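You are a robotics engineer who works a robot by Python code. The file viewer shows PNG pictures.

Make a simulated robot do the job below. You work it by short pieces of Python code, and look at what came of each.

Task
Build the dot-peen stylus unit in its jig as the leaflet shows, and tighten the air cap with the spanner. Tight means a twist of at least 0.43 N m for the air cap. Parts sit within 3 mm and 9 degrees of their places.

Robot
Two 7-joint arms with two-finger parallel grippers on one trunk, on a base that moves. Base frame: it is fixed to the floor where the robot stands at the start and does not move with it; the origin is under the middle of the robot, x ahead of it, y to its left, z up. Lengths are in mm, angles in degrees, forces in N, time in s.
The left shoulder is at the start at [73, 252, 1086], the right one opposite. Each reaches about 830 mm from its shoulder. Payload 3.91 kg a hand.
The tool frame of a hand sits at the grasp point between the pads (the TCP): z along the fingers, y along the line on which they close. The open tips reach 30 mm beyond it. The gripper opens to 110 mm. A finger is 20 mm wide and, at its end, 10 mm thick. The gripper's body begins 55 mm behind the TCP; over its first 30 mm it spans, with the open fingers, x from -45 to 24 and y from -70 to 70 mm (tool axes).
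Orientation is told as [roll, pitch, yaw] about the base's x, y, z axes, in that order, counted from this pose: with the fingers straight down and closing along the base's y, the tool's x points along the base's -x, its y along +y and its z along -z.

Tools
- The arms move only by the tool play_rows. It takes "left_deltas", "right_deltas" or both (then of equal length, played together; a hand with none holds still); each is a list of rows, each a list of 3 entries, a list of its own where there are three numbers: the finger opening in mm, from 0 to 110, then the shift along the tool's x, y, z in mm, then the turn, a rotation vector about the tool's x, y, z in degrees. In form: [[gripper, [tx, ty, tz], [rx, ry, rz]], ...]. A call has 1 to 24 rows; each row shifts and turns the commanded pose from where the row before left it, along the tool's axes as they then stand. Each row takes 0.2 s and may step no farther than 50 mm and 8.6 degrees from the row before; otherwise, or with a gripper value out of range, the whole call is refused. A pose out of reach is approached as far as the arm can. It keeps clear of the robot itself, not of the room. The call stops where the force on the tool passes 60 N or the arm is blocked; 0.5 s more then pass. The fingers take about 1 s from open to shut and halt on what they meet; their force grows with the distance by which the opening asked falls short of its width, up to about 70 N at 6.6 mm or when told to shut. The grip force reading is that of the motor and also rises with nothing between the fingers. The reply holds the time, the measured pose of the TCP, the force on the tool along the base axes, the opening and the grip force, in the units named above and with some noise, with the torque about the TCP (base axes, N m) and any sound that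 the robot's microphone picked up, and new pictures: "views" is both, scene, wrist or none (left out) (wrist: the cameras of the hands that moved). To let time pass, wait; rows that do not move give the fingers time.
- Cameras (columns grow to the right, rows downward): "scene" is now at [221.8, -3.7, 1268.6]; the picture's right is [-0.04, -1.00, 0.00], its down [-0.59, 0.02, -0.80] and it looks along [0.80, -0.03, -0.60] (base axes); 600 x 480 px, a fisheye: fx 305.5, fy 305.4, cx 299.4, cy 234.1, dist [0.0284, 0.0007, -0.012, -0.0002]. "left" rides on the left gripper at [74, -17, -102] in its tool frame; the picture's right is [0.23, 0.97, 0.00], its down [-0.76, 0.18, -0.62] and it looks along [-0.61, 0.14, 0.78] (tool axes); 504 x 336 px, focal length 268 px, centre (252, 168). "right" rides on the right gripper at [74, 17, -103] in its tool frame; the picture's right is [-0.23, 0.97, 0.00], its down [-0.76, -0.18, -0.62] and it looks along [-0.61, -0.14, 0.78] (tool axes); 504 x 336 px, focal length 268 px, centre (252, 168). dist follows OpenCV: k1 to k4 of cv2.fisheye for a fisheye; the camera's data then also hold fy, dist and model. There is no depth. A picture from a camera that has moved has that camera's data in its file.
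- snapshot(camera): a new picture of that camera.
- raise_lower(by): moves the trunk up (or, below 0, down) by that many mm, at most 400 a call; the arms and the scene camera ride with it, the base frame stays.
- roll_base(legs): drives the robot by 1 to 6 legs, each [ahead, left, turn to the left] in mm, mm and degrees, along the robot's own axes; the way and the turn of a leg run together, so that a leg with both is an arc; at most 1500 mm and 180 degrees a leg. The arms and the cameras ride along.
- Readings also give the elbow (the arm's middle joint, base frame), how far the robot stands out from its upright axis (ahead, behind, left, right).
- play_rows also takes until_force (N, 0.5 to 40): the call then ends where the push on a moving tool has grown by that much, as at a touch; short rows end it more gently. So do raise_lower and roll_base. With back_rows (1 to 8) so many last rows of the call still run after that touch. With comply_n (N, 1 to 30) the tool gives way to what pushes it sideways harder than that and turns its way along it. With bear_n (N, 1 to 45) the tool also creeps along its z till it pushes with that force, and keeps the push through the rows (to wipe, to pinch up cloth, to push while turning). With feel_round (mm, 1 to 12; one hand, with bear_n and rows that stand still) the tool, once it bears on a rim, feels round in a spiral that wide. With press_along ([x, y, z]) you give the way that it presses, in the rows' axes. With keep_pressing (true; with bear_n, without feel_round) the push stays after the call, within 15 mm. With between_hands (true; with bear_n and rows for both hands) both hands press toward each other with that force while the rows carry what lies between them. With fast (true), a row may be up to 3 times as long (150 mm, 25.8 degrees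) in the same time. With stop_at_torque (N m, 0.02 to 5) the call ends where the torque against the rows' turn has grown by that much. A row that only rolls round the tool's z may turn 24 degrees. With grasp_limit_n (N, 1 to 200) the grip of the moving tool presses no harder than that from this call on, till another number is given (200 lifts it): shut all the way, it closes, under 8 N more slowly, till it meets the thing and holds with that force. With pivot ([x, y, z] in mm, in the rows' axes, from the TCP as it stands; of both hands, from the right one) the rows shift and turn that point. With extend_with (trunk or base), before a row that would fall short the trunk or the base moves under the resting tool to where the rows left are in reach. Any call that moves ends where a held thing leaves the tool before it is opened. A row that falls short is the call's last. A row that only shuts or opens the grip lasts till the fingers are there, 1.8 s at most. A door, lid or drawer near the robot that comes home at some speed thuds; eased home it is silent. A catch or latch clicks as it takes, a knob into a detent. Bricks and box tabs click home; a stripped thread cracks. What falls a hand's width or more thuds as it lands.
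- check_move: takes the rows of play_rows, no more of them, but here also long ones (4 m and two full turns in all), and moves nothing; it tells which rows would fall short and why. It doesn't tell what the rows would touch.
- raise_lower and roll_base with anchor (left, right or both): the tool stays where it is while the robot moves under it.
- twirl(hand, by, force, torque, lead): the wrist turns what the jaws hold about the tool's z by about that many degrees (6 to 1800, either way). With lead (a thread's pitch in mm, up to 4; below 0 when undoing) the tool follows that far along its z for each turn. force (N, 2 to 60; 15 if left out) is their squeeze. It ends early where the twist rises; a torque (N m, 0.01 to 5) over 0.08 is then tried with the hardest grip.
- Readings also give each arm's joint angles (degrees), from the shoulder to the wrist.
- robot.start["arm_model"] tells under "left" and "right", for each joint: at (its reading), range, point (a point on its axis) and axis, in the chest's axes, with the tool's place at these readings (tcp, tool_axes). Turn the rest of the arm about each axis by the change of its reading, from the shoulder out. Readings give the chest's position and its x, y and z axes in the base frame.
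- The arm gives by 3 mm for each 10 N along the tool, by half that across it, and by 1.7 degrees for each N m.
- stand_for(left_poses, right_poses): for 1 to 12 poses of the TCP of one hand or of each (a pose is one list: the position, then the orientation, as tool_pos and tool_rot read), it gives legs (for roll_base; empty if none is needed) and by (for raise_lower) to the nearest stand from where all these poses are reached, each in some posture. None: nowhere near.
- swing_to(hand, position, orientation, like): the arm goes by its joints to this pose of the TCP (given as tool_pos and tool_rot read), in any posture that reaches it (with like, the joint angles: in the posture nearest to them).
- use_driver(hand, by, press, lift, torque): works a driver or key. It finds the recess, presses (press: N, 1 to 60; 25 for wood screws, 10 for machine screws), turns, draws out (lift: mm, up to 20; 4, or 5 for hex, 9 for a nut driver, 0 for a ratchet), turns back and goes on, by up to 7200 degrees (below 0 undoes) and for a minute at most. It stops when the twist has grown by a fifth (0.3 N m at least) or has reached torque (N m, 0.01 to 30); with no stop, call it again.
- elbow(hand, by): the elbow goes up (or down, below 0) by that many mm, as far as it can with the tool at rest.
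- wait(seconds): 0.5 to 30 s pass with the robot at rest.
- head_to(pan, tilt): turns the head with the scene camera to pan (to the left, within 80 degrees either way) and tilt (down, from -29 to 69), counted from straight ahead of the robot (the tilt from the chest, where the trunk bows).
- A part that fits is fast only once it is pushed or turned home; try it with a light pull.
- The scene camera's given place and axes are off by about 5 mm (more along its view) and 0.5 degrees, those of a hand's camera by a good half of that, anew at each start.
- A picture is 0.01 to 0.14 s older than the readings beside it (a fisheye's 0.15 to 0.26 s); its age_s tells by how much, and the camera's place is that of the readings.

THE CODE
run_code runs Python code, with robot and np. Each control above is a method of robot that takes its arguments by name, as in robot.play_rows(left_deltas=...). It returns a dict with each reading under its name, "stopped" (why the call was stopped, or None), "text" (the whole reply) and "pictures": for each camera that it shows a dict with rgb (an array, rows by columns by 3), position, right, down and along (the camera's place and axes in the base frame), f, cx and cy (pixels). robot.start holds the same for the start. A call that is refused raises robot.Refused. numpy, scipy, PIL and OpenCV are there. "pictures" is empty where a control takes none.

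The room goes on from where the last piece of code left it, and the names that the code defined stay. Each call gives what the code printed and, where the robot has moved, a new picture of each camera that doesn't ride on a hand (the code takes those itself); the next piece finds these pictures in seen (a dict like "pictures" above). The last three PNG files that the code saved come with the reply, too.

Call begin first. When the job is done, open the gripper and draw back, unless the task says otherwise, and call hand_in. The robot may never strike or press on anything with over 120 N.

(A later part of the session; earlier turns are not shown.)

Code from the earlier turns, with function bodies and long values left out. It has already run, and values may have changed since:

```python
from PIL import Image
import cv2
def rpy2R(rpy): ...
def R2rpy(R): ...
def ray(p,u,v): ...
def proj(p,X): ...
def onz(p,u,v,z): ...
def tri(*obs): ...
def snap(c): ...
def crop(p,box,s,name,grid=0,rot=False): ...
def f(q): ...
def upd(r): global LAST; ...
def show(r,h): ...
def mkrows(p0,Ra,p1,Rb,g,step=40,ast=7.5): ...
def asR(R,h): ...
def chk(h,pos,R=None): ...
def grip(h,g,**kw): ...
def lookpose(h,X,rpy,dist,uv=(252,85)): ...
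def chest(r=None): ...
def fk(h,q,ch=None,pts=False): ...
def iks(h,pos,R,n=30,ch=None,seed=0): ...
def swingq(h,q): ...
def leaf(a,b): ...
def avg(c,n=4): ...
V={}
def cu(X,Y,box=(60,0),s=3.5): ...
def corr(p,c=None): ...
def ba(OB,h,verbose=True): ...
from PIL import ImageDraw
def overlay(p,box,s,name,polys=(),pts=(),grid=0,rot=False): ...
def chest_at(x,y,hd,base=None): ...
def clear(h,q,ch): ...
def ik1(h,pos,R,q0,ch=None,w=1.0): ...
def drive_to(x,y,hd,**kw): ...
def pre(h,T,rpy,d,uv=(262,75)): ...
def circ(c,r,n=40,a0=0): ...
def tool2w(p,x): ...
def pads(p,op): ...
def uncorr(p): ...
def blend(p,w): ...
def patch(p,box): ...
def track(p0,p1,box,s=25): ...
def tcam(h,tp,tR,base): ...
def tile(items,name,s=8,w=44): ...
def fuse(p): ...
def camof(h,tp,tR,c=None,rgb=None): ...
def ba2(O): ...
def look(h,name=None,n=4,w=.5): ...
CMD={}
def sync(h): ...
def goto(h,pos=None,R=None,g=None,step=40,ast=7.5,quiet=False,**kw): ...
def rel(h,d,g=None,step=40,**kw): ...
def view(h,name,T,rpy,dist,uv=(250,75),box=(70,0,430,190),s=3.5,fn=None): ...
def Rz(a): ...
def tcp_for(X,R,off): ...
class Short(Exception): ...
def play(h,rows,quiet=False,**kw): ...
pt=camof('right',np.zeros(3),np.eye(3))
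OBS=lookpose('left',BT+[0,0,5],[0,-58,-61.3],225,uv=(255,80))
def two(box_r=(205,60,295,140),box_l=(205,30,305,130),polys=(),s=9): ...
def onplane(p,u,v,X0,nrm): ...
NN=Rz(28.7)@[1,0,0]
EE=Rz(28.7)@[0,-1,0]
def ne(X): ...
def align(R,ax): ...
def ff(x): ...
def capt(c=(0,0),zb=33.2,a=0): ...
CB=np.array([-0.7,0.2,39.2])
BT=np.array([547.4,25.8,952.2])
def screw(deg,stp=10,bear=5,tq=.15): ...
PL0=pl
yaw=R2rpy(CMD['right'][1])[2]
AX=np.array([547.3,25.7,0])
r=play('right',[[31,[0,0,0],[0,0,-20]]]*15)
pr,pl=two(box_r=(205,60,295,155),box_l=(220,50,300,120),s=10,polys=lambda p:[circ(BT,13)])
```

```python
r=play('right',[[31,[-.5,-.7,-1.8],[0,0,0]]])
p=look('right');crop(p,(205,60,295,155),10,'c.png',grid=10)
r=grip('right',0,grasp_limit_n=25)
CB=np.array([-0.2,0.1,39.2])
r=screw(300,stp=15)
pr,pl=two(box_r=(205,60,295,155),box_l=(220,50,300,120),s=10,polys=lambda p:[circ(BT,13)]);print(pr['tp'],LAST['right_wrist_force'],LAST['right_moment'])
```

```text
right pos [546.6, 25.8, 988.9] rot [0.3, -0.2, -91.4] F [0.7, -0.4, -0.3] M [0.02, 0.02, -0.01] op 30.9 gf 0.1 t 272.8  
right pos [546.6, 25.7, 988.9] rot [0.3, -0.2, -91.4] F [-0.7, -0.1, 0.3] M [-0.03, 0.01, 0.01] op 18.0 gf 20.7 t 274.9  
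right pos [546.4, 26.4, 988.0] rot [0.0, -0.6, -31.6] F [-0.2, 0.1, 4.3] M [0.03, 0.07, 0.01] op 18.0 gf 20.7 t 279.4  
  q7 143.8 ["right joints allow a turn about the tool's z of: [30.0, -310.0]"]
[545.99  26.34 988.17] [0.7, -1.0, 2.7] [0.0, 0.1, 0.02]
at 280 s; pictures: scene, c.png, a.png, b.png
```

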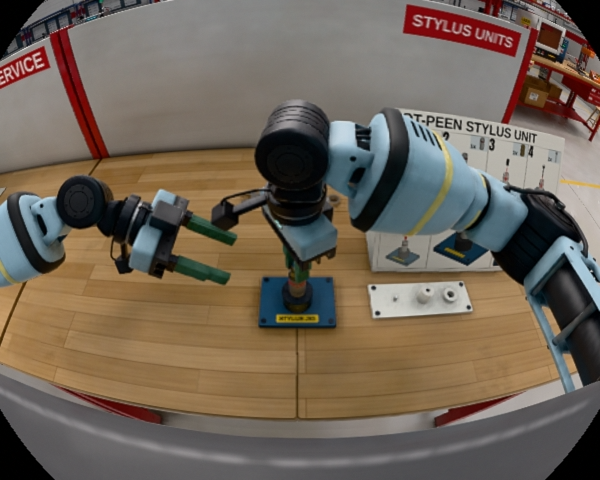

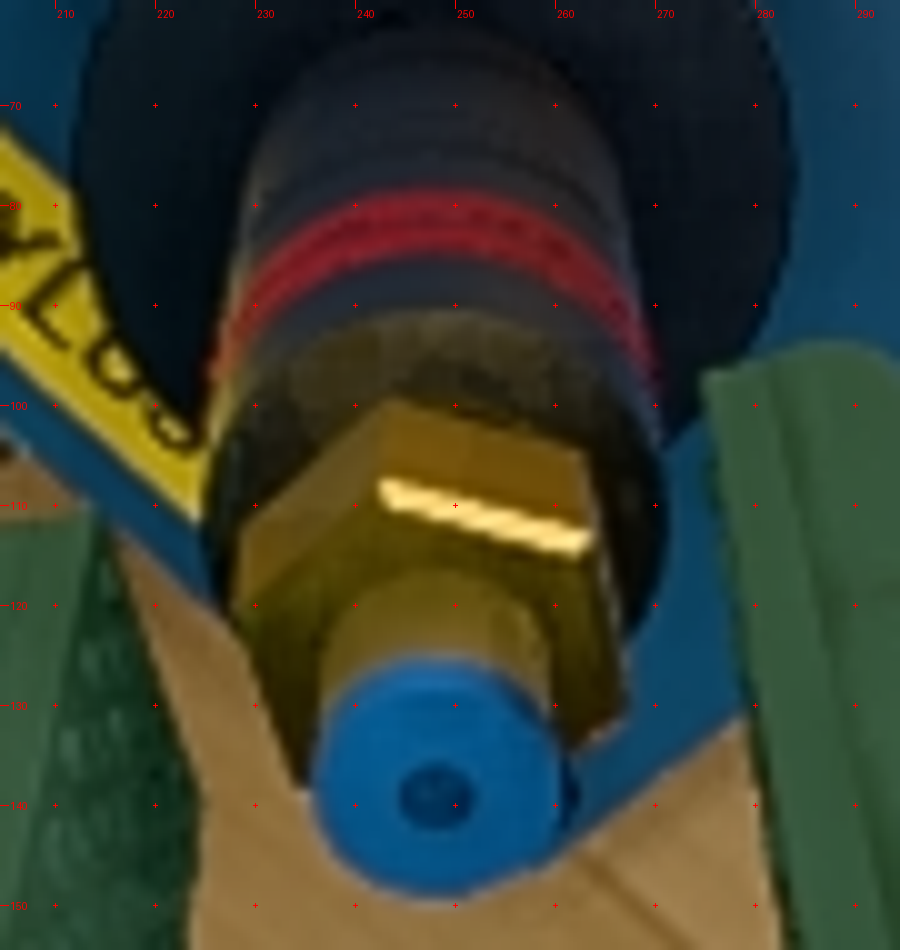

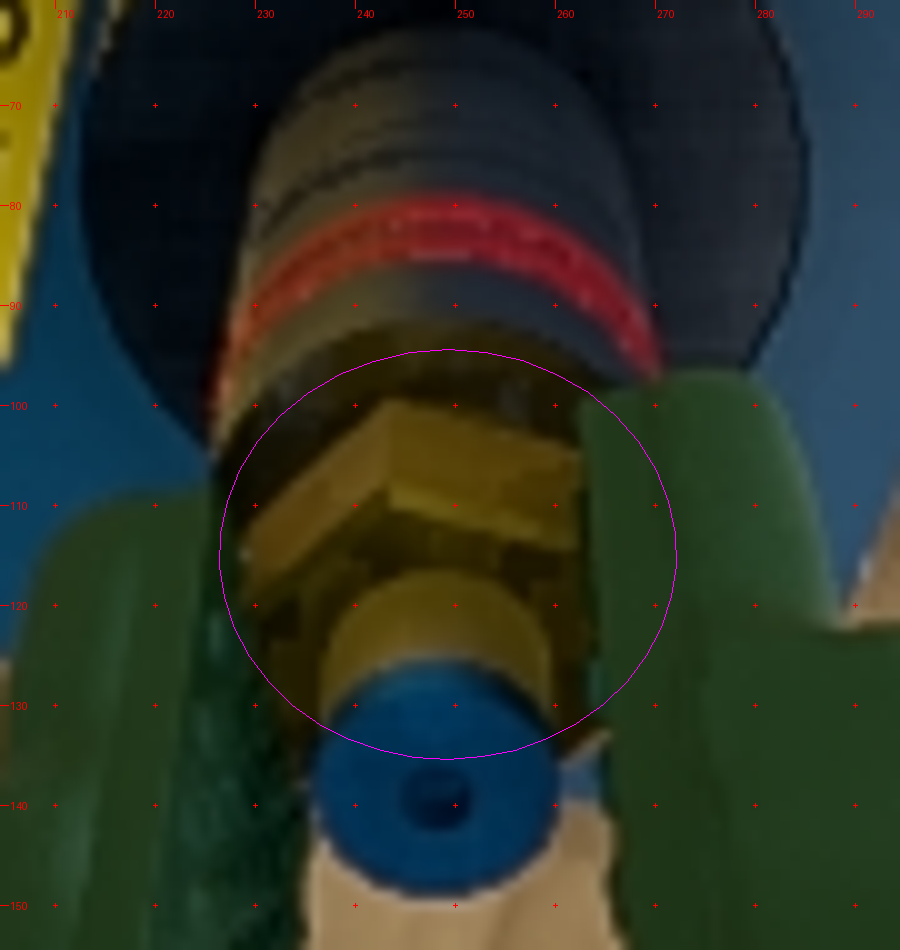

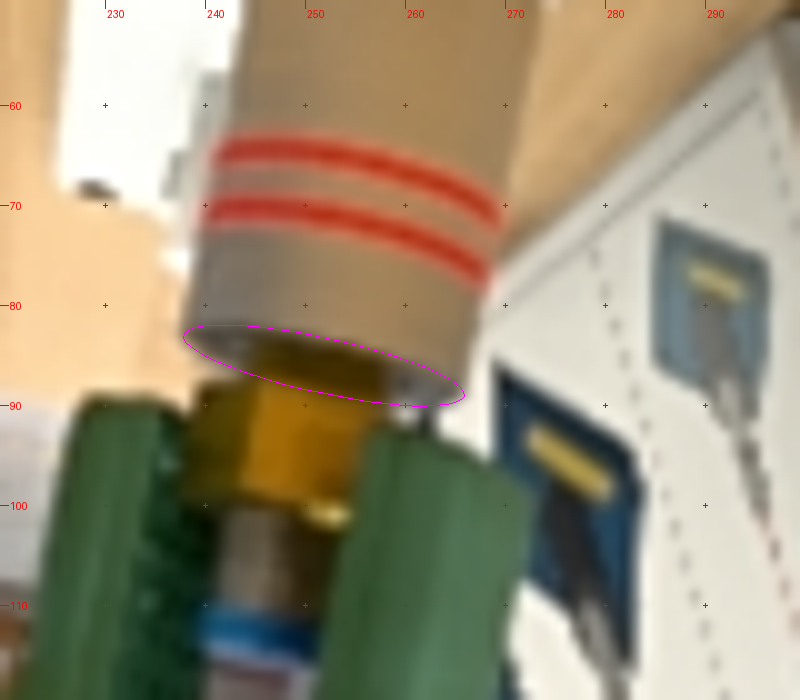

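```python
def bluec(p,box=(225,115,275,165)):
    im=p['rgb'][box[1]:box[3],box[0]:box[2]].astype(float)
    R_,G_,B_=im[...,0],im[...,1],im[...,2]
    m=((B_>R_+25)&(R_<.3*B_)).astype(np.uint8)
    m=cv2.morphologyEx(m,cv2.MORPH_OPEN,np.ones((5,5),np.uint8))
    nl,lab,stt,cen=cv2.connectedComponentsWithStats(m)
    k=1+np.argmin([np.hypot(c[0]+box[0]-248,c[1]+box[1]-138)+1000*(s[4]<200) for c,s in zip(cen[1:],stt[1:])])
    return cen[k]+box[:2],stt[k]
def stroke(deg=300,tq=.15):
    r=grip('right',31,quiet=True);sync('right')
    r=goto('right',None,[0,0,R2rpy(CMD['right'][1])[2]],quiet=True)
    r=play('right',[[31,[0,0,-.8/15],[0,0,-deg/15]]]*15,quiet=True)
    p=look('right');c,s_=bluec(p);o=onz(pt,c[0],c[1],11.8);print('blue',c,s_,o,p['tp'])
    if np.hypot(o[0],o[1])>3: crop(p,(205,60,295,155),10,'c.png',grid=10);raise Short('centre?')
    r=play('right',[[31,[.7*(o[0]-.3),.8*o[1],0],[0,0,0]]],quiet=True)
    r=grip('right',0,grasp_limit_n=25)
    return screw(deg,stp=15,tq=tq)
print(bluec(pr),onz(pt,*bluec(pr)[0],11.8))
for i in range(2):
    r=stroke()
    if r['stopped']:break
pr,pl=two(box_r=(205,60,295,155),box_l=(220,50,300,120),s=10,polys=lambda p:[circ(BT,13)]);print(pr['tp'],LAST['right_wrist_force'],LAST['right_moment'])
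```

```text
(array([248.2, 137.5]), array([ 12,  12,  23,  22, 401], dtype=int32)) [ 0.02 -0.13 11.8 ]
blue [250.39 137.45] [ 13  12  29  21 458] [-0.2   0.94 11.8 ] [546.88  24.69 987.04]
right pos [548.4, 24.5, 987.0] rot [-0.1, 0.1, -91.2] F [-1.7, -1.6, 0.2] M [-0.09, 0.18, 0.01] op 18.0 gf 20.7 t 288.0  
right pos [548.2, 23.9, 985.5] rot [0.1, 0.2, -31.5] F [1.5, 1.2, 3.3] M [0.08, -0.03, 0.0] op 18.0 gf 20.5 t 292.5  
  q7 142.3 ["right joints allow a turn about the tool's z of: [30.0, -310.0]"]
blue [249.21 137.4 ] [ 12  12  28  21 457] [-0.04  0.38 11.8 ] [547.47  25.32 986.6 ]
right pos [548.7, 24.5, 985.6] rot [0.0, -0.3, -91.2] F [-0.1, -0.4, -0.1] M [0.06, -0.01, -0.03] op 17.9 gf 20.8 t 300.5  
right pos [548.4, 24.0, 986.1] rot [0.3, 0.3, -31.2] F [-0.1, 0.3, 4.6] M [0.05, 0.14, 0.03] op 17.9 gf 20.1 t 305.0  
  q7 141.7 ["right joints allow a turn about the tool's z of: [30.0, -310.0]"]
[548.05  24.35 985.2 ] [-0.3, 1.0, 4.3] [0.05, 0.09, 0.03]
at 306 s; pictures: scene, a.png, b.png
```

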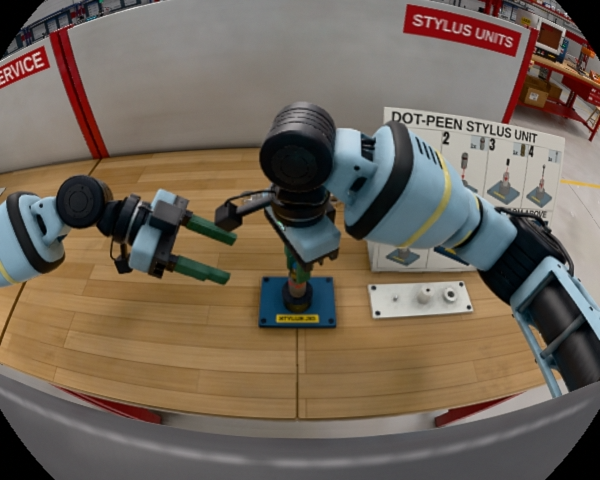

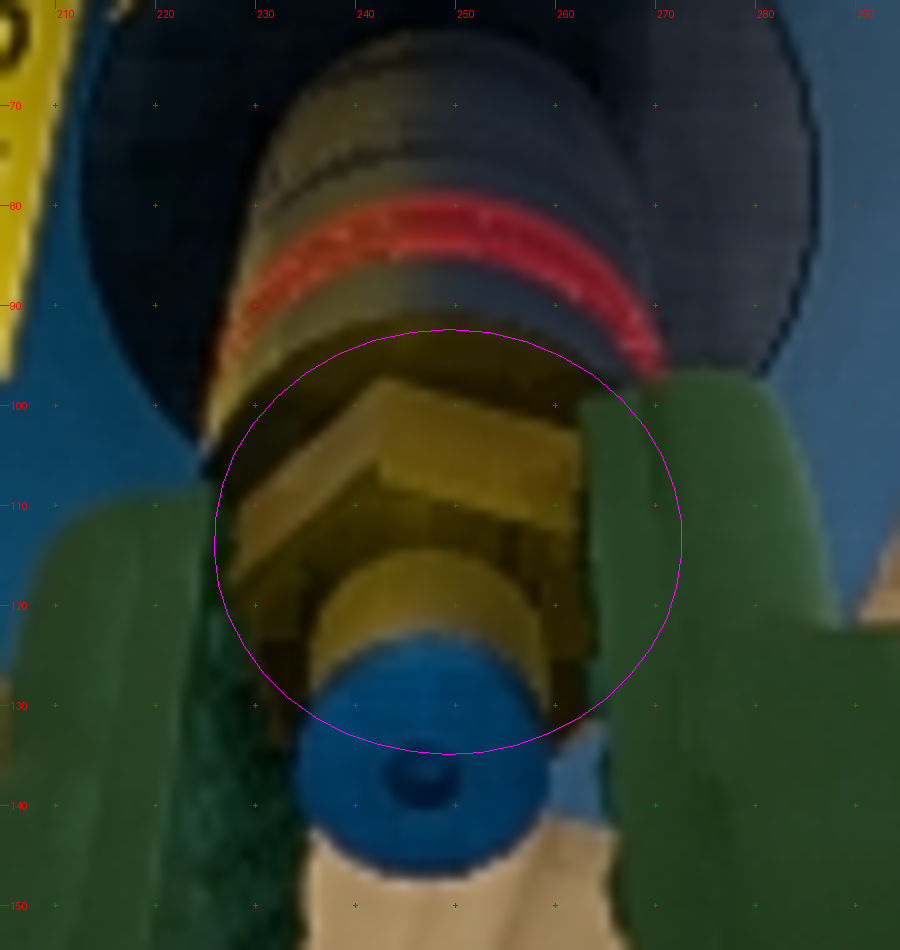

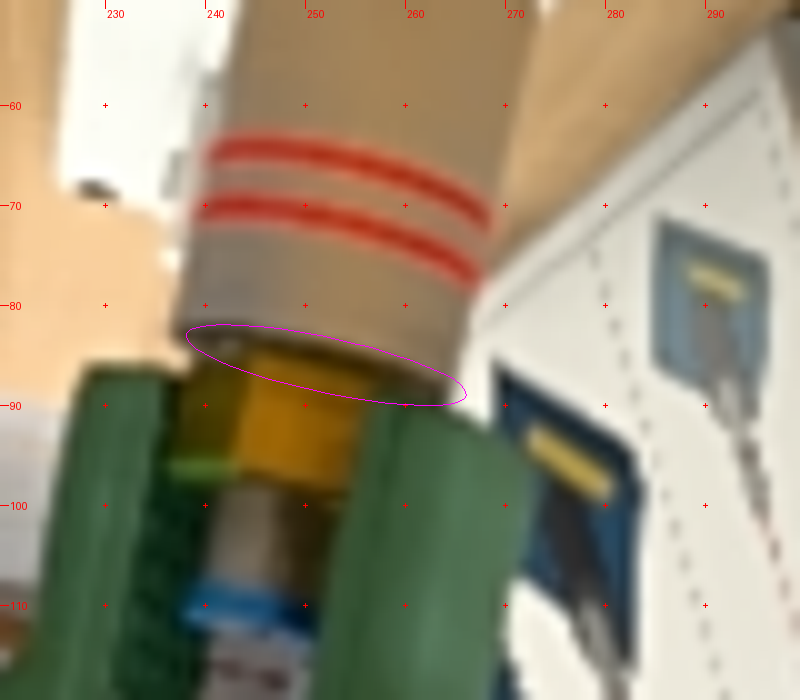

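```python
def stroke(deg=300,tq=.12,zb=13.):
    r=grip('right',31,quiet=True);sync('right')
    r=goto('right',[547.3,25.4,986.6],[0,0,R2rpy(CMD['right'][1])[2]],quiet=True)
    r=play('right',[[31,[0,0,0],[0,0,-deg/15]]]*15,quiet=True)
    p=look('right');c,s_=bluec(p);o=onz(pt,c[0],c[1],zb);print('blue',c,s_,o,p['tp'])
    crop(p,(205,60,295,155),10,'c.png',grid=10)
    if np.hypot(o[0],o[1])>3: raise Short('centre?')
    r=play('right',[[31,[.5*o[0],.5*(o[1]-.3),0],[0,0,0]]],quiet=True)
    r=grip('right',0,grasp_limit_n=22)
    for k in range(2):
        r=screw(deg/2,stp=7.5,tq=tq,bear=4)
        if r['stopped']:break
    return r
r=stroke()
pr,pl=two(box_r=(205,60,295,155),box_l=(220,50,300,120),s=10,polys=lambda p:[circ(BT,13)]);print(pr['tp'],LAST['right_wrist_force'],LAST['right_moment'])
```

```text
blue [250.08 138.86] [ 13  13  26  22 451] [-1.73  0.42 13.  ] [546.17  25.44 983.73]
right pos [547.7, 23.7, 983.4] rot [0.3, -0.5, -91.5] F [0.3, -0.2, 0.6] M [0.01, 0.02, -0.01] op 18.4 gf 19.3 t 313.9  
right pos [547.1, 26.0, 982.5] rot [0.0, 0.2, 118.8] F [-2.2, 3.0, 4.1] M [0.1, 0.15, 0.0] op 18.4 gf 18.9 t 318.3  
  q7 -5.9 ["right joints allow a turn about the tool's z of: [180.0, -160.0]"]
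right pos [547.8, 24.0, 982.5] rot [0.2, -0.3, -11.3] F [0.6, 0.5, 0.3] M [0.03, -0.02, -0.05] op 18.5 gf 18.9 t 322.6 STOP: stopped in row 19 (right hand): the torque grew by the amount asked; the commanded pose is now the measured one
  q7 122.6 ["right joints allow a turn about the tool's z of: [50.0, -290.0]", 'stopped in row 19 (right hand): the torque grew by the amount asked; the commanded pose is now the measured one']
[547.29  24.58 982.65] [0.3, 0.2, -0.4] [0.04, -0.1, -0.03]
at 324 s; pictures: scene, c.png, a.png, b.png
```

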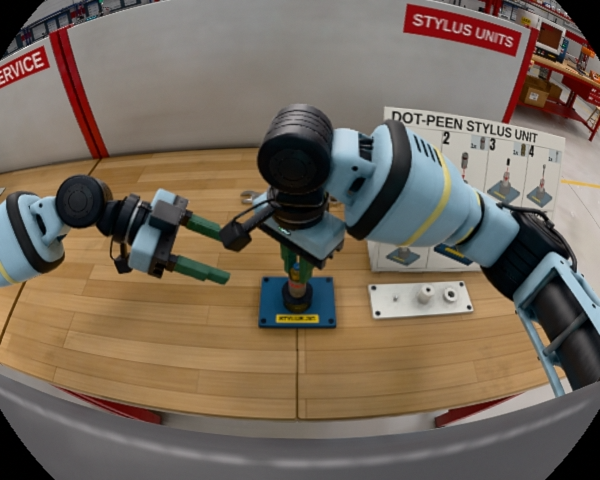

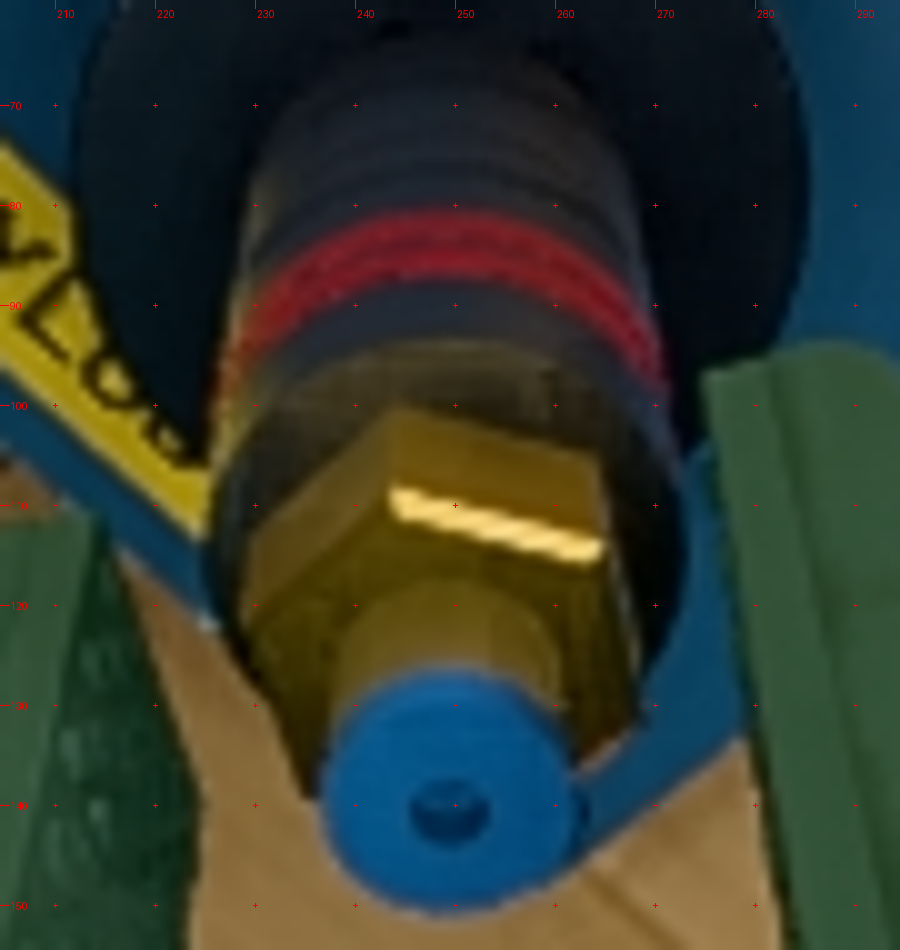

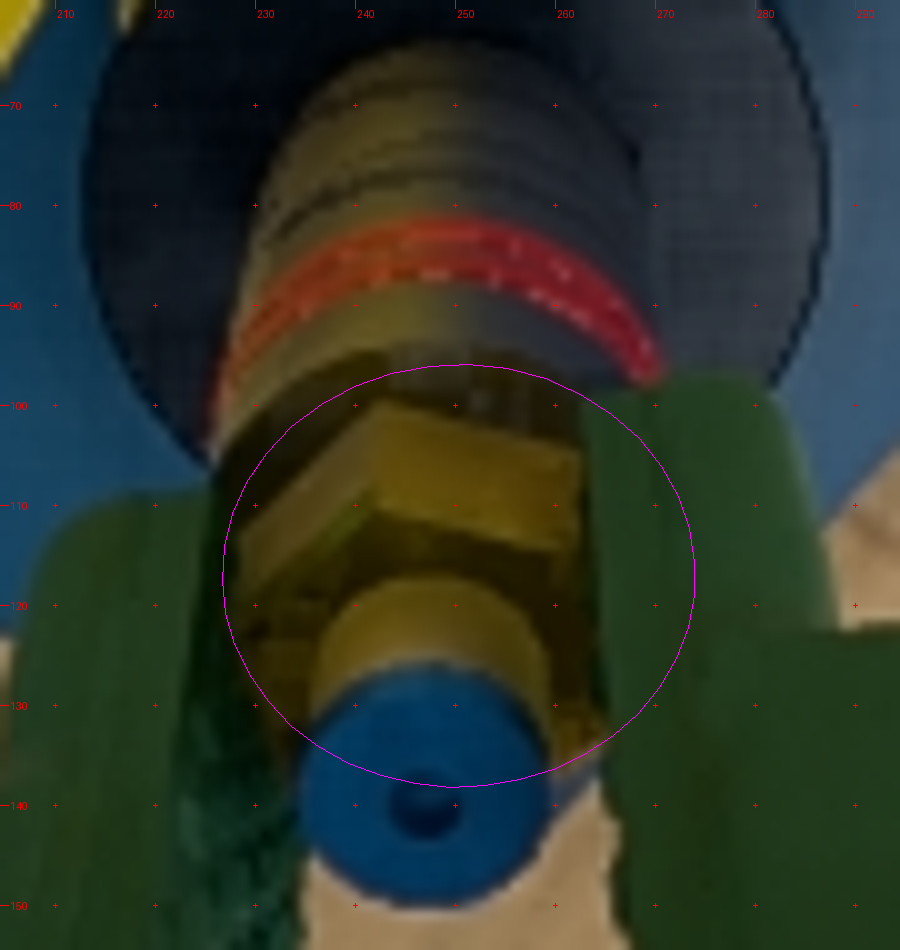

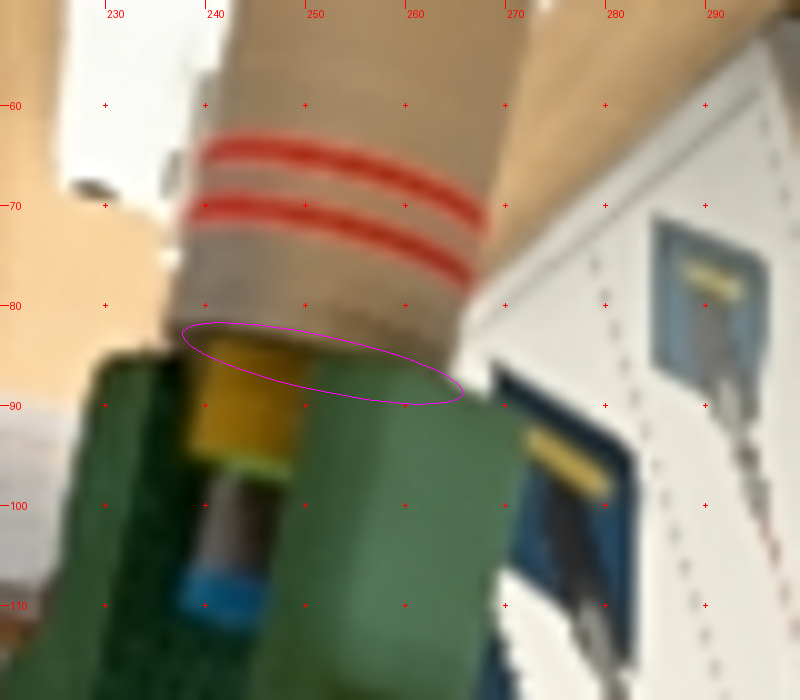

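```python
r=grip('right',31);sync('right')
r=rel('right',[0,0,30]);sync('right')
r=goto('left',lookpose('left',BT+[0,0,5],[0,-70,-61.3],190,uv=(255,85)),[0,-70,-61.3],step=10,until_force=4);print(r['left_joint angles'])
pl=look('left','g1');crop(pl,(220,50,300,125),12,'b.png',grid=10);print(pl['position'])
pr=look('right','g2');crop(pr,(205,40,295,135),10,'a.png',grid=10);print(pr['tp'])
```

```text
right pos [547.6, 24.2, 982.5] rot [0.1, -0.4, -11.3] F [-0.1, -0.3, 0.5] M [-0.01, -0.03, -0.01] op 31.1 gf 0.0 t 324.1  
right pos [547.1, 24.2, 1012.9] rot [0.1, -0.4, -11.4] F [-0.1, -0.8, -0.2] M [0.02, -0.01, -0.01] op 31.1 gf 0.0 t 325.3  
left pos [514.0, 85.2, 988.6] rot [-0.9, -69.9, -60.2] F [-0.3, -0.9, 0.4] M [-0.01, 0.0, -0.03] op 59.6 gf 0.0 t 328.4  
[80.2, 51.4, -69.0, 114.1, 121.0, -37.9, -56.4]
[437.14 186.62 953.39]
[ 547.9    24.65 1012.95]
at 329 s; pictures: scene, b.png, a.png
```

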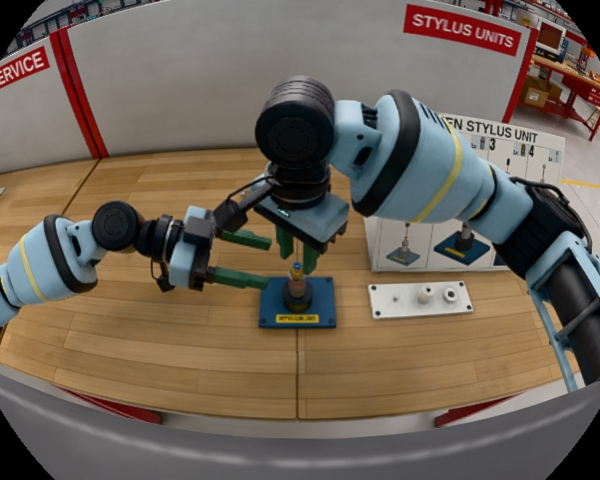

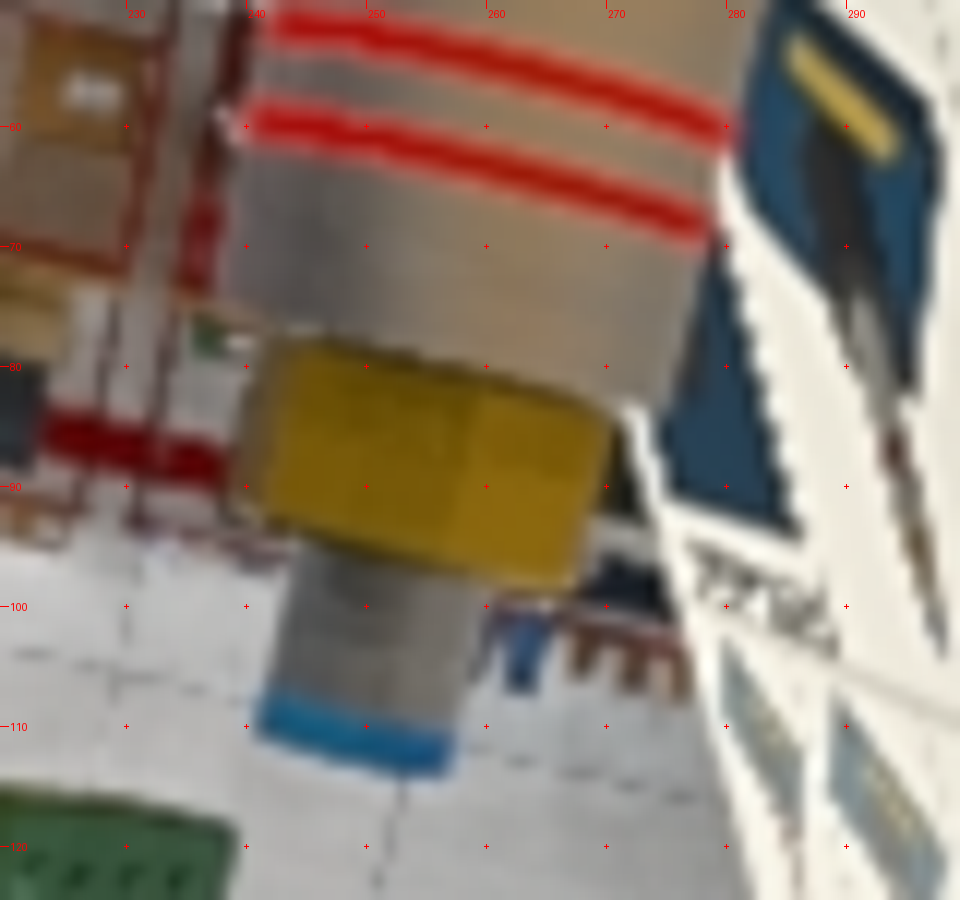

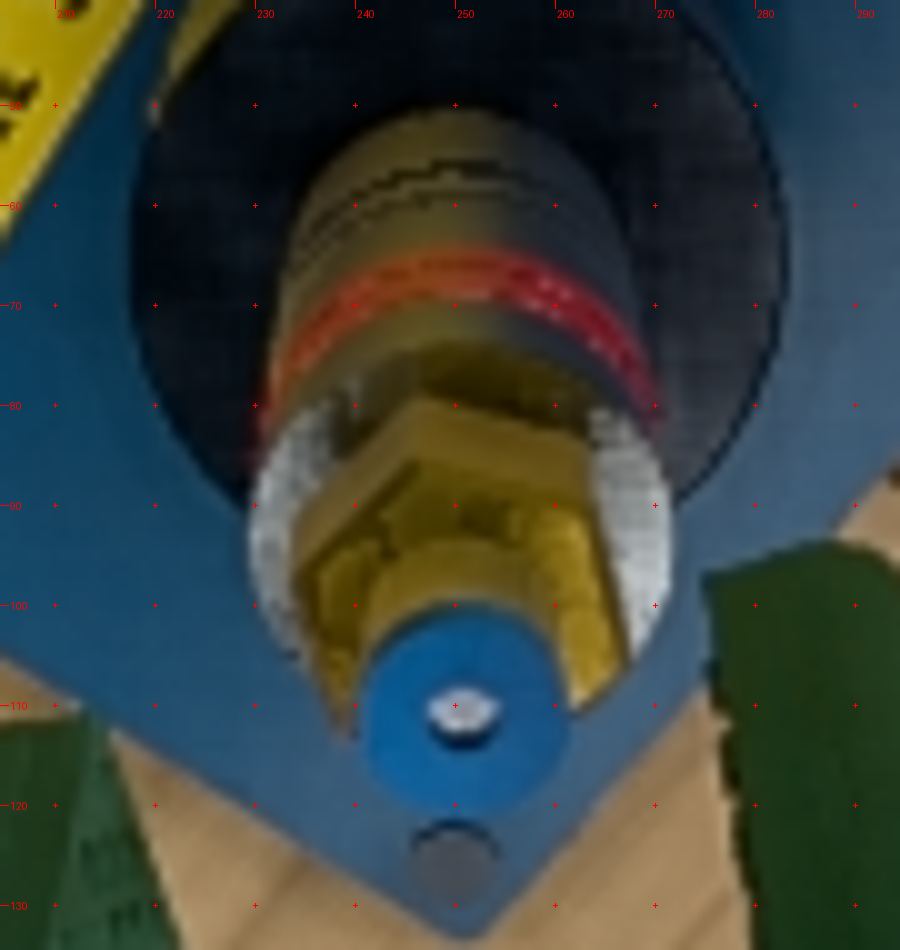

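```python
r=goto('left',OBS+Rz(-61.3)@[-25,0,0]+[0,0,-4],[0,-58,-61.3])
r=play('right',[[31,[0,0,0],[0,0,-20]]]*6);sync('right')
r=goto('right',[547.0,25.0,987.0],[0,0,R2rpy(CMD['right'][1])[2]],step=6,until_force=3)
p=look('right');c,s_=bluec(p);o=onz(pt,c[0],c[1],p['tp'][2]-974.2);print('blue',c,s_,o,p['tp'])
crop(p,(205,60,295,155),10,'c.png',grid=10)
r=play('right',[[31,[.6*o[0],.6*o[1],0],[0,0,0]]],quiet=True)
r=grip('right',0,grasp_limit_n=22)
for k in range(8):
    r=play('right',[[0,[0,0,0],[0,0,1.5]]]*2,stop_at_torque=.12,quiet=True)
    r=upd(robot.wait(seconds=.6));print(r['right_tool_rot'][2],r['right_moment'],r['right_wrist_force'],r['right_opening'])
    if r['right_moment'][2]>.12:break
```

```text
left pos [487.3, 128.2, 1007.6] rot [-0.3, -58.2, -61.1] F [-0.2, -0.3, 0.4] M [-0.03, 0.0, -0.01] op 59.6 gf 0.1 t 330.4  
right pos [547.5, 24.1, 1012.6] rot [0.0, 0.3, 109.0] F [-0.6, 0.1, 0.5] M [-0.03, -0.01, -0.03] op 31.1 gf 0.0 t 332.1  
right pos [547.5, 25.3, 986.9] rot [0.0, -0.1, 108.7] F [-1.0, -0.5, 0.4] M [-0.04, 0.01, 0.02] op 31.1 gf 0.0 t 334.0  
blue [246.33 136.12] [ 10  11  23  21 392] [ 0.   -1.1  13.48] [547.21  25.72 987.68]
right pos [548.3, 25.6, 986.4] rot [-0.1, -0.1, 108.6] F [-0.1, -0.3, -0.5] M [-0.03, 0.03, -0.01] op 18.2 gf 19.2 t 336.4  
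105.6 [0.07, 0.01, 0.02] [-0.7, 1.5, 0.1] 18.2
right pos [547.1, 25.3, 986.2] rot [-0.3, -0.3, 103.3] F [0.8, -0.1, 0.4] M [0.0, 0.0, 0.05] op 18.2 gf 19.1 t 338.8 STOP: stopped in row 2 (right hand): the torque grew by the amount asked; the commanded pose is now the measured one
103.3 [-0.02, 0.0, 0.03] [0.4, 0.1, -0.1] 18.2
right pos [547.3, 25.4, 986.1] rot [-0.2, -0.3, 102.9] F [-0.2, 0.4, -0.4] M [0.01, 0.0, 0.02] op 18.3 gf 19.5 t 340.2 STOP: stopped in row 2 (right hand): the torque grew by the amount asked; the commanded pose is now the measured one
102.8 [0.02, 0.02, 0.01] [0.5, 0.0, -0.7] 18.3
right pos [547.4, 25.5, 986.1] rot [-0.2, -0.4, 101.8] F [1.0, 0.4, -0.4] M [0.01, 0.0, 0.08] op 18.3 gf 19.6 t 341.6 STOP: stopped in row 2 (right hand): the torque grew by the amount asked; the commanded pose is now the measured one
102.0 [0.01, 0.0, 0.06] [-0.2, -0.3, -0.1] 18.3
right pos [547.4, 25.5, 986.1] rot [-0.2, -0.4, 101.6] F [-0.1, -0.2, -0.7] M [0.02, -0.01, 0.12] op 18.3 gf 19.5 t 343.0 STOP: stopped in row 2 (right hand): the torque grew by the amount asked; the commanded pose is now the measured one
101.6 [0.01, 0.01, 0.07] [0.4, 0.3, 0.2] 18.3
right pos [547.4, 25.5, 986.1] rot [-0.2, -0.3, 101.5] F [0.2, -0.9, -0.4] M [0.03, 0.0, 0.13] op 18.3 gf 20.7 t 344.3 STOP: stopped in row 2 (right hand): the torque grew by the amount asked; the commanded pose is now the measured one
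101.5 [-0.02, 0.01, 0.11] [-0.1, -0.7, -0.2] 18.3
right pos [547.4, 25.5, 986.1] rot [-0.3, -0.3, 101.3] F [-0.8, -0.1, -0.4] M [-0.03, -0.04, 0.16] op 18.3 gf 19.9 t 345.7 STOP: stopped in row 2 (right hand): the torque grew by the amount asked; the commanded pose is now the measured one
101.3 [0.01, 0.01, 0.09] [-0.4, 0.5, -0.3] 18.3
right pos [547.4, 25.5, 986.1] rot [-0.2, -0.2, 101.1] F [0.2, 0.6, -0.1] M [0.0, -0.03, 0.12] op 18.1 gf 20.4 t 347.1 STOP: stopped in row 2 (right hand): the torque grew by the amount asked; the commanded pose is now the measured one
101.1 [0.0, 0.01, 0.14] [1.3, -0.2, 0.3] 18.1
at 348 s; pictures: scene, c.png
```

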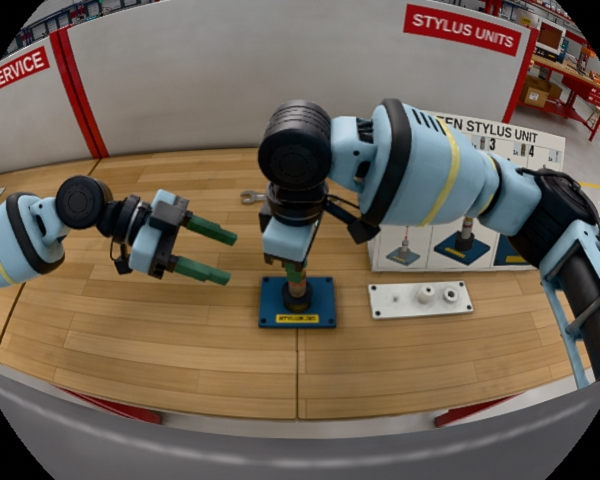

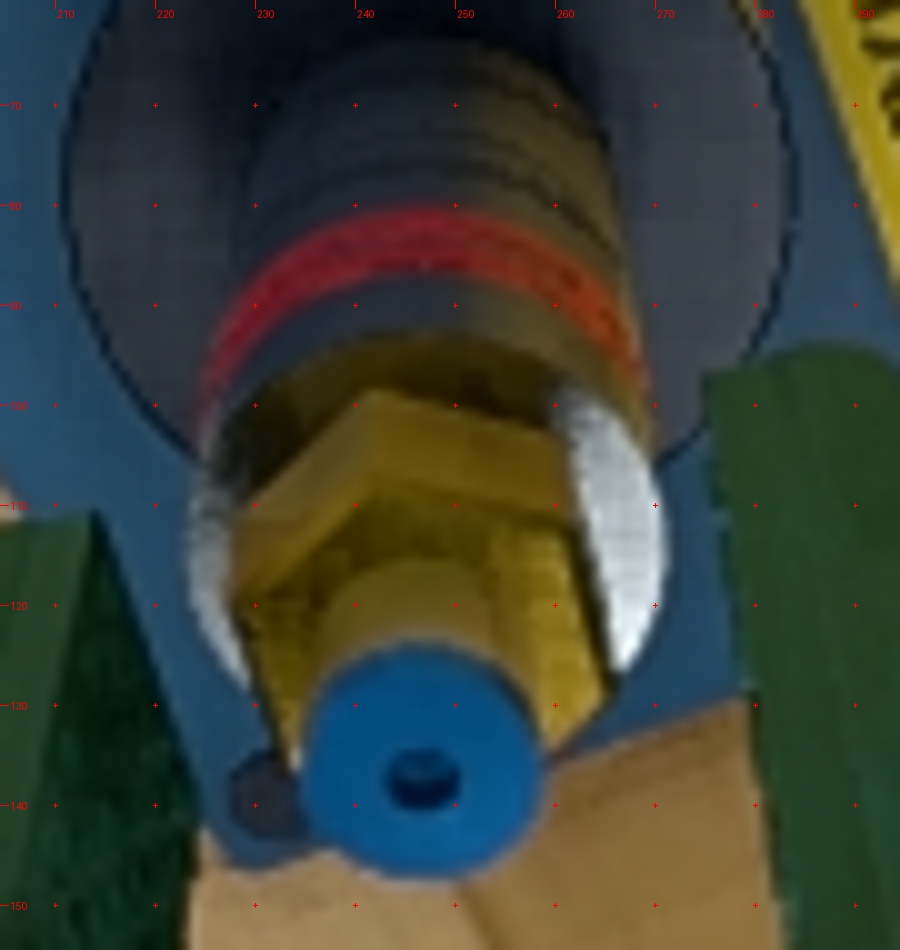

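```python
r=grip('right',34);sync('right')
r=rel('right',[0,0,60],step=15);
r=goto('right',[520,-150,1090],[0,-5,100],g=60);print(r['right_joint angles'])
r=goto('right',[530,-300,1120],[0,-5,100]);print(r['right_joint angles'])
r=goto('left',[470,220,1080],[0,-10,-63],g=60);print(r['left_joint angles'])
for n0 in(130,150,165):
    b=NN*n0+EE*225;ch=chest_at(b[0],b[1],28.4)
    for X in([740,235,891],[740,235,990],[527,66,985]):
        q,er=ik1('left',np.array(X,float),[0,0,-63.7],np.array(LAST['left_joint angles']),ch);print(n0,X,q.round(),round(er,1))
print(ne(np.array(LAST['robot x, y, heading'])))
```

```text
right pos [547.4, 25.5, 986.1] rot [-0.2, -0.2, 101.1] F [-0.2, -0.8, -0.2] M [0.01, 0.0, 0.0] op 34.3 gf 0.0 t 348.2  
right pos [546.8, 24.4, 1047.1] rot [-0.2, -0.2, 101.1] F [-0.2, 0.1, -0.6] M [0.0, 0.04, 0.01] op 34.3 gf 0.1 t 350.0  
right pos [519.3, -149.8, 1091.4] rot [-0.3, -4.9, 100.0] F [0.1, 0.7, -0.6] M [-0.02, 0.01, 0.0] op 60.1 gf 0.1 t 351.5  
[116.9, 41.4, -68.7, 133.2, 105.8, -100.6, 22.3]
right pos [531.9, -300.6, 1121.5] rot [0.0, -5.2, 99.9] F [0.2, 0.4, -0.3] M [-0.02, -0.02, 0.01] op 60.1 gf 0.1 t 352.8  
[116.2, 73.4, -56.5, 143.3, 120.3, -104.9, 3.7]
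left pos [469.7, 220.2, 1079.9] rot [-0.2, -10.3, -62.8] F [-0.3, -1.6, -0.1] M [0.02, 0.03, 0.01] op 59.6 gf 0.0 t 354.6  
[119.7, 49.9, -79.8, 108.8, 103.9, -93.8, -30.0]
130 [740, 235, 891] [105.   8. -89.  50.  84. -84. -50.] 0.0
130 [740, 235, 990] [116.   9. -92.  53.  93. -90. -48.] 0.0
130 [527, 66, 985] [122.  21. -97. 119.  95. -83.   6.] 0.0
150 [740, 235, 891] [106.  12. -91.  59.  85. -84. -44.] 0.0
150 [740, 235, 990] [117.  12. -94.  61.  94. -89. -43.] 0.0
150 [527, 66, 985] [123.  20. -97. 123.  95. -83.   9.] 0.0
165 [740, 235, 891] [106.  14. -92.  65.  85. -83. -41.] 0.0
165 [740, 235, 990] [118.  15. -94.  67.  95. -88. -40.] 0.0
165 [527, 66, 985] [123.  20. -97. 125.  95. -82.  12.] 0.0
[ 52.92 233.61  28.4 ]
at 355 s; pictures: scene
```

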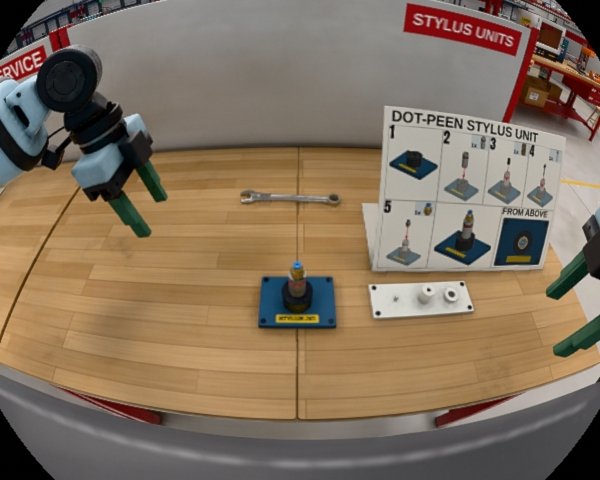

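```python
r=upd(robot.roll_base(legs=[[85,0,0]]));print(r['robot x, y, heading'],r['stopped'])
sync('left');sync('right')
r=goto('left',[742,232,1000],[0,0,-63.7],g=45)
r=goto('left',[742,232,940],[0,0,-63.7]);print(r['left_joint angles'])
p=look('left','w1');crop(p,(160,0,360,200),5,'a.png',grid=20)
```

```text
[237.4, -141.1, 28.2] None
left pos [743.0, 233.4, 997.7] rot [0.0, -0.1, -63.7] F [-1.4, 0.4, 0.1] M [0.02, 0.01, 0.01] op 45.3 gf 0.0 t 359.0  
left pos [744.1, 231.8, 941.9] rot [0.0, -0.2, -63.6] F [-0.9, 0.3, 0.1] M [-0.02, 0.05, -0.02] op 45.3 gf 0.0 t 359.9  
[110.4, 10.8, -90.6, 55.6, 88.0, -87.0, -47.0]
at 360 s; pictures: scene, a.png
```

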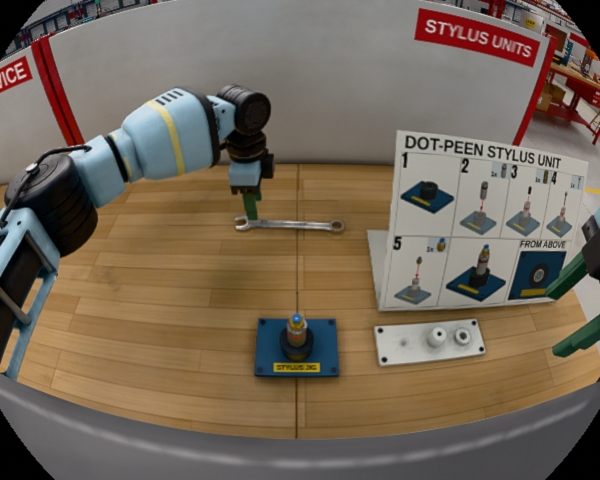

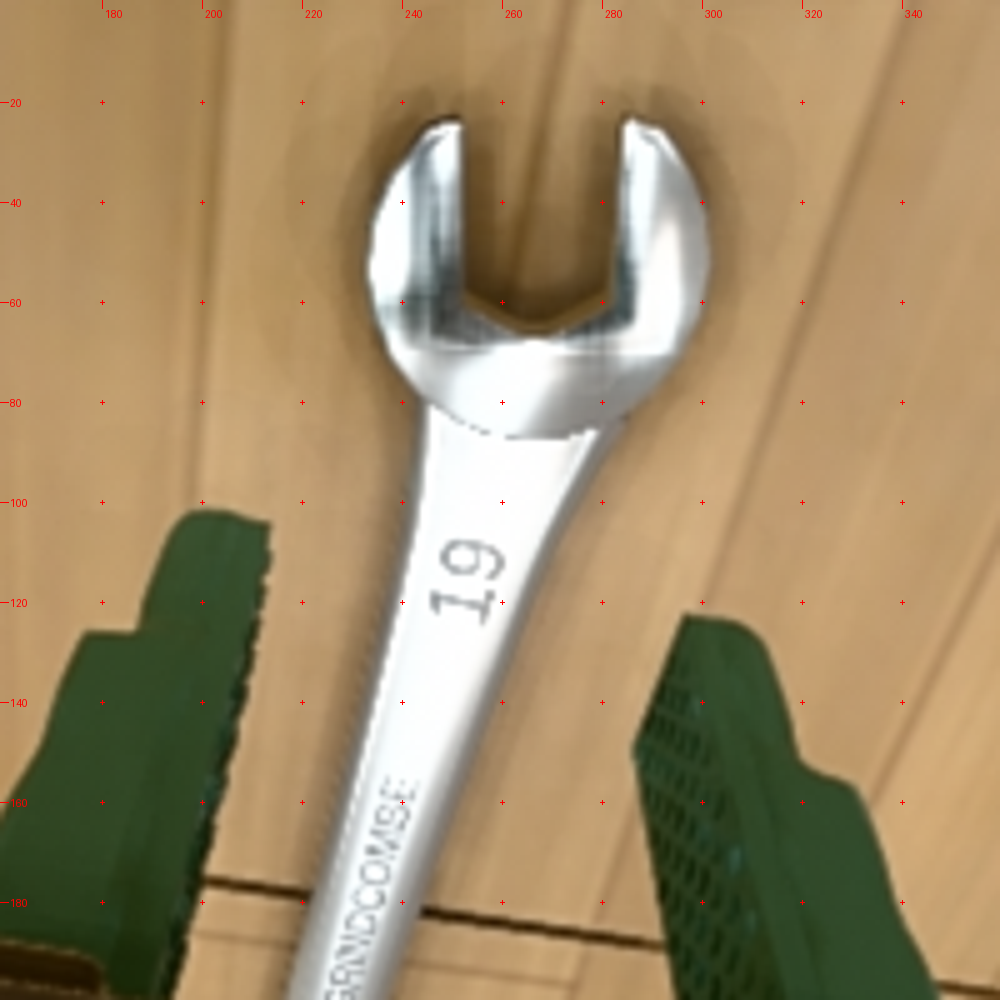

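```python
def ortho(p,O,ex,ey,xr,yr,s,name,polys=(),grid=10,gam=1):
    xs=np.arange(xr[0],xr[1],1/s);ys=np.arange(yr[1],yr[0],-1/s)
    Xg=np.array(O,float)+xs[None,:,None]*ex+ys[:,None,None]*ey-p['position']
    zc=Xg@p['along'];u=(252+268*(Xg@p['right'])/zc).astype(np.float32);v=(168+268*(Xg@p['down'])/zc).astype(np.float32)
    im=cv2.remap(p['rgb'].astype(np.float32),u,v,cv2.INTER_CUBIC);im=255*np.clip(im/255,0,1)**gam
    I=Image.fromarray(im.astype(np.uint8));D=ImageDraw.Draw(I);T=lambda x,y:((x-xr[0])*s,(yr[1]-y)*s)
    for x in range(int(np.ceil(xr[0]/grid))*grid,int(xr[1])+1,grid):
        D.text((T(x,0)[0]+2,2),str(x),fill=(255,0,0))
        for y in range(int(np.ceil(yr[0]/grid))*grid,int(yr[1])+1,grid):
            a,b=T(x,y);D.line([a-3,b,a+3,b],fill=(255,0,0));D.line([a,b-3,a,b+3],fill=(255,0,0))
    for y in range(int(np.ceil(yr[0]/grid))*grid,int(yr[1])+1,grid): D.text((2,T(0,y)[1]-5),str(y),fill=(255,0,0))
    for i,P in enumerate(polys): D.line([T((X-O)@ex,(X-O)@ey) for X in P],fill=[(255,0,255),(0,255,0),(0,160,255),(255,128,0)][i%4])
    I.save(name)
ex=Rz(116.3)@[1,0,0];ey=Rz(116.3)@[0,1,0];O=np.array([727,262,868.])
ortho(p,O,ex,ey,(-110,30),(-30,30),10,'a.png')
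ortho(V['s2'],O,ex,ey,(-230,30),(-30,30),5.5,'b.png')
```

```text
at 360 s; pictures: a.png, b.png
```

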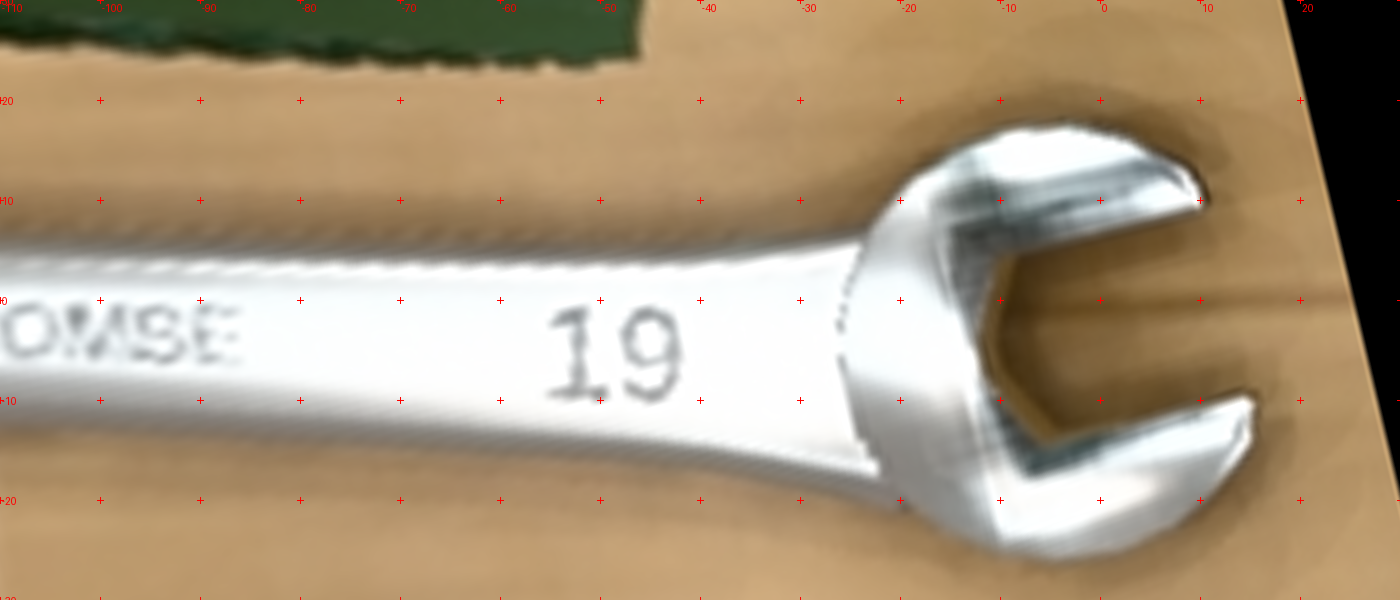

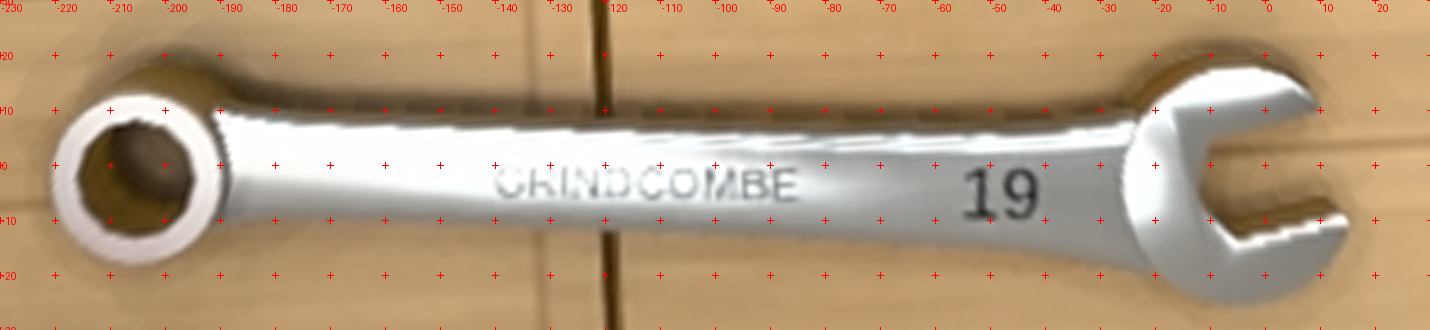

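```python
GP=O+ex*(-72)+ey*(-4.2);Rs=rpy2R([0,0,115.2-180]);print(GP)
SPJ=O+ex*(-2.2)+ey*(-3.6);SLOT=116.3+12.8
CMD['left']=((CMD['left'][0]+p['tp'])/2,CMD['left'][1])
r=goto('left',[GP[0],GP[1],905],Rs,g=36,step=20)
p=look('left');ortho(p,O,ex,ey,(-110,10),(-30,30),8,'a.png',polys=[[tool2w(p,[x,0,p['tp'][2]-868]) for x in(-40,70)]])
r=rel('left',[0,0,-20],step=1.5,until_force=3)
p=look('left','w2');print(p['tp'],LAST['left_wrist_force']);ortho(p,O,ex,ey,(-110,10),(-30,30),8,'b.png',polys=[[tool2w(p,[x,0,p['tp'][2]-868]) for x in(-40,70)]])
```

```text
[762.67 199.31 868.  ]
left pos [762.2, 199.9, 904.0] rot [0.0, -0.1, -64.7] F [0.3, 0.2, 0.0] M [0.0, 0.03, 0.01] op 35.9 gf 0.1 t 361.3  
left pos [761.8, 202.3, 889.5] rot [0.1, -0.1, -64.7] F [-0.1, -0.4, 0.9] M [0.05, 0.0, 0.02] op 35.9 gf 0.1 t 364.9 STOP: stopped in row 13 (left hand): the force on the tool changed by as much as was asked; the commanded pose now lies on the row's line, as far along as the tool got
[762.53 201.17 890.  ] [0.4, -0.5, 0.2]
at 365 s; pictures: scene, a.png, b.png
```

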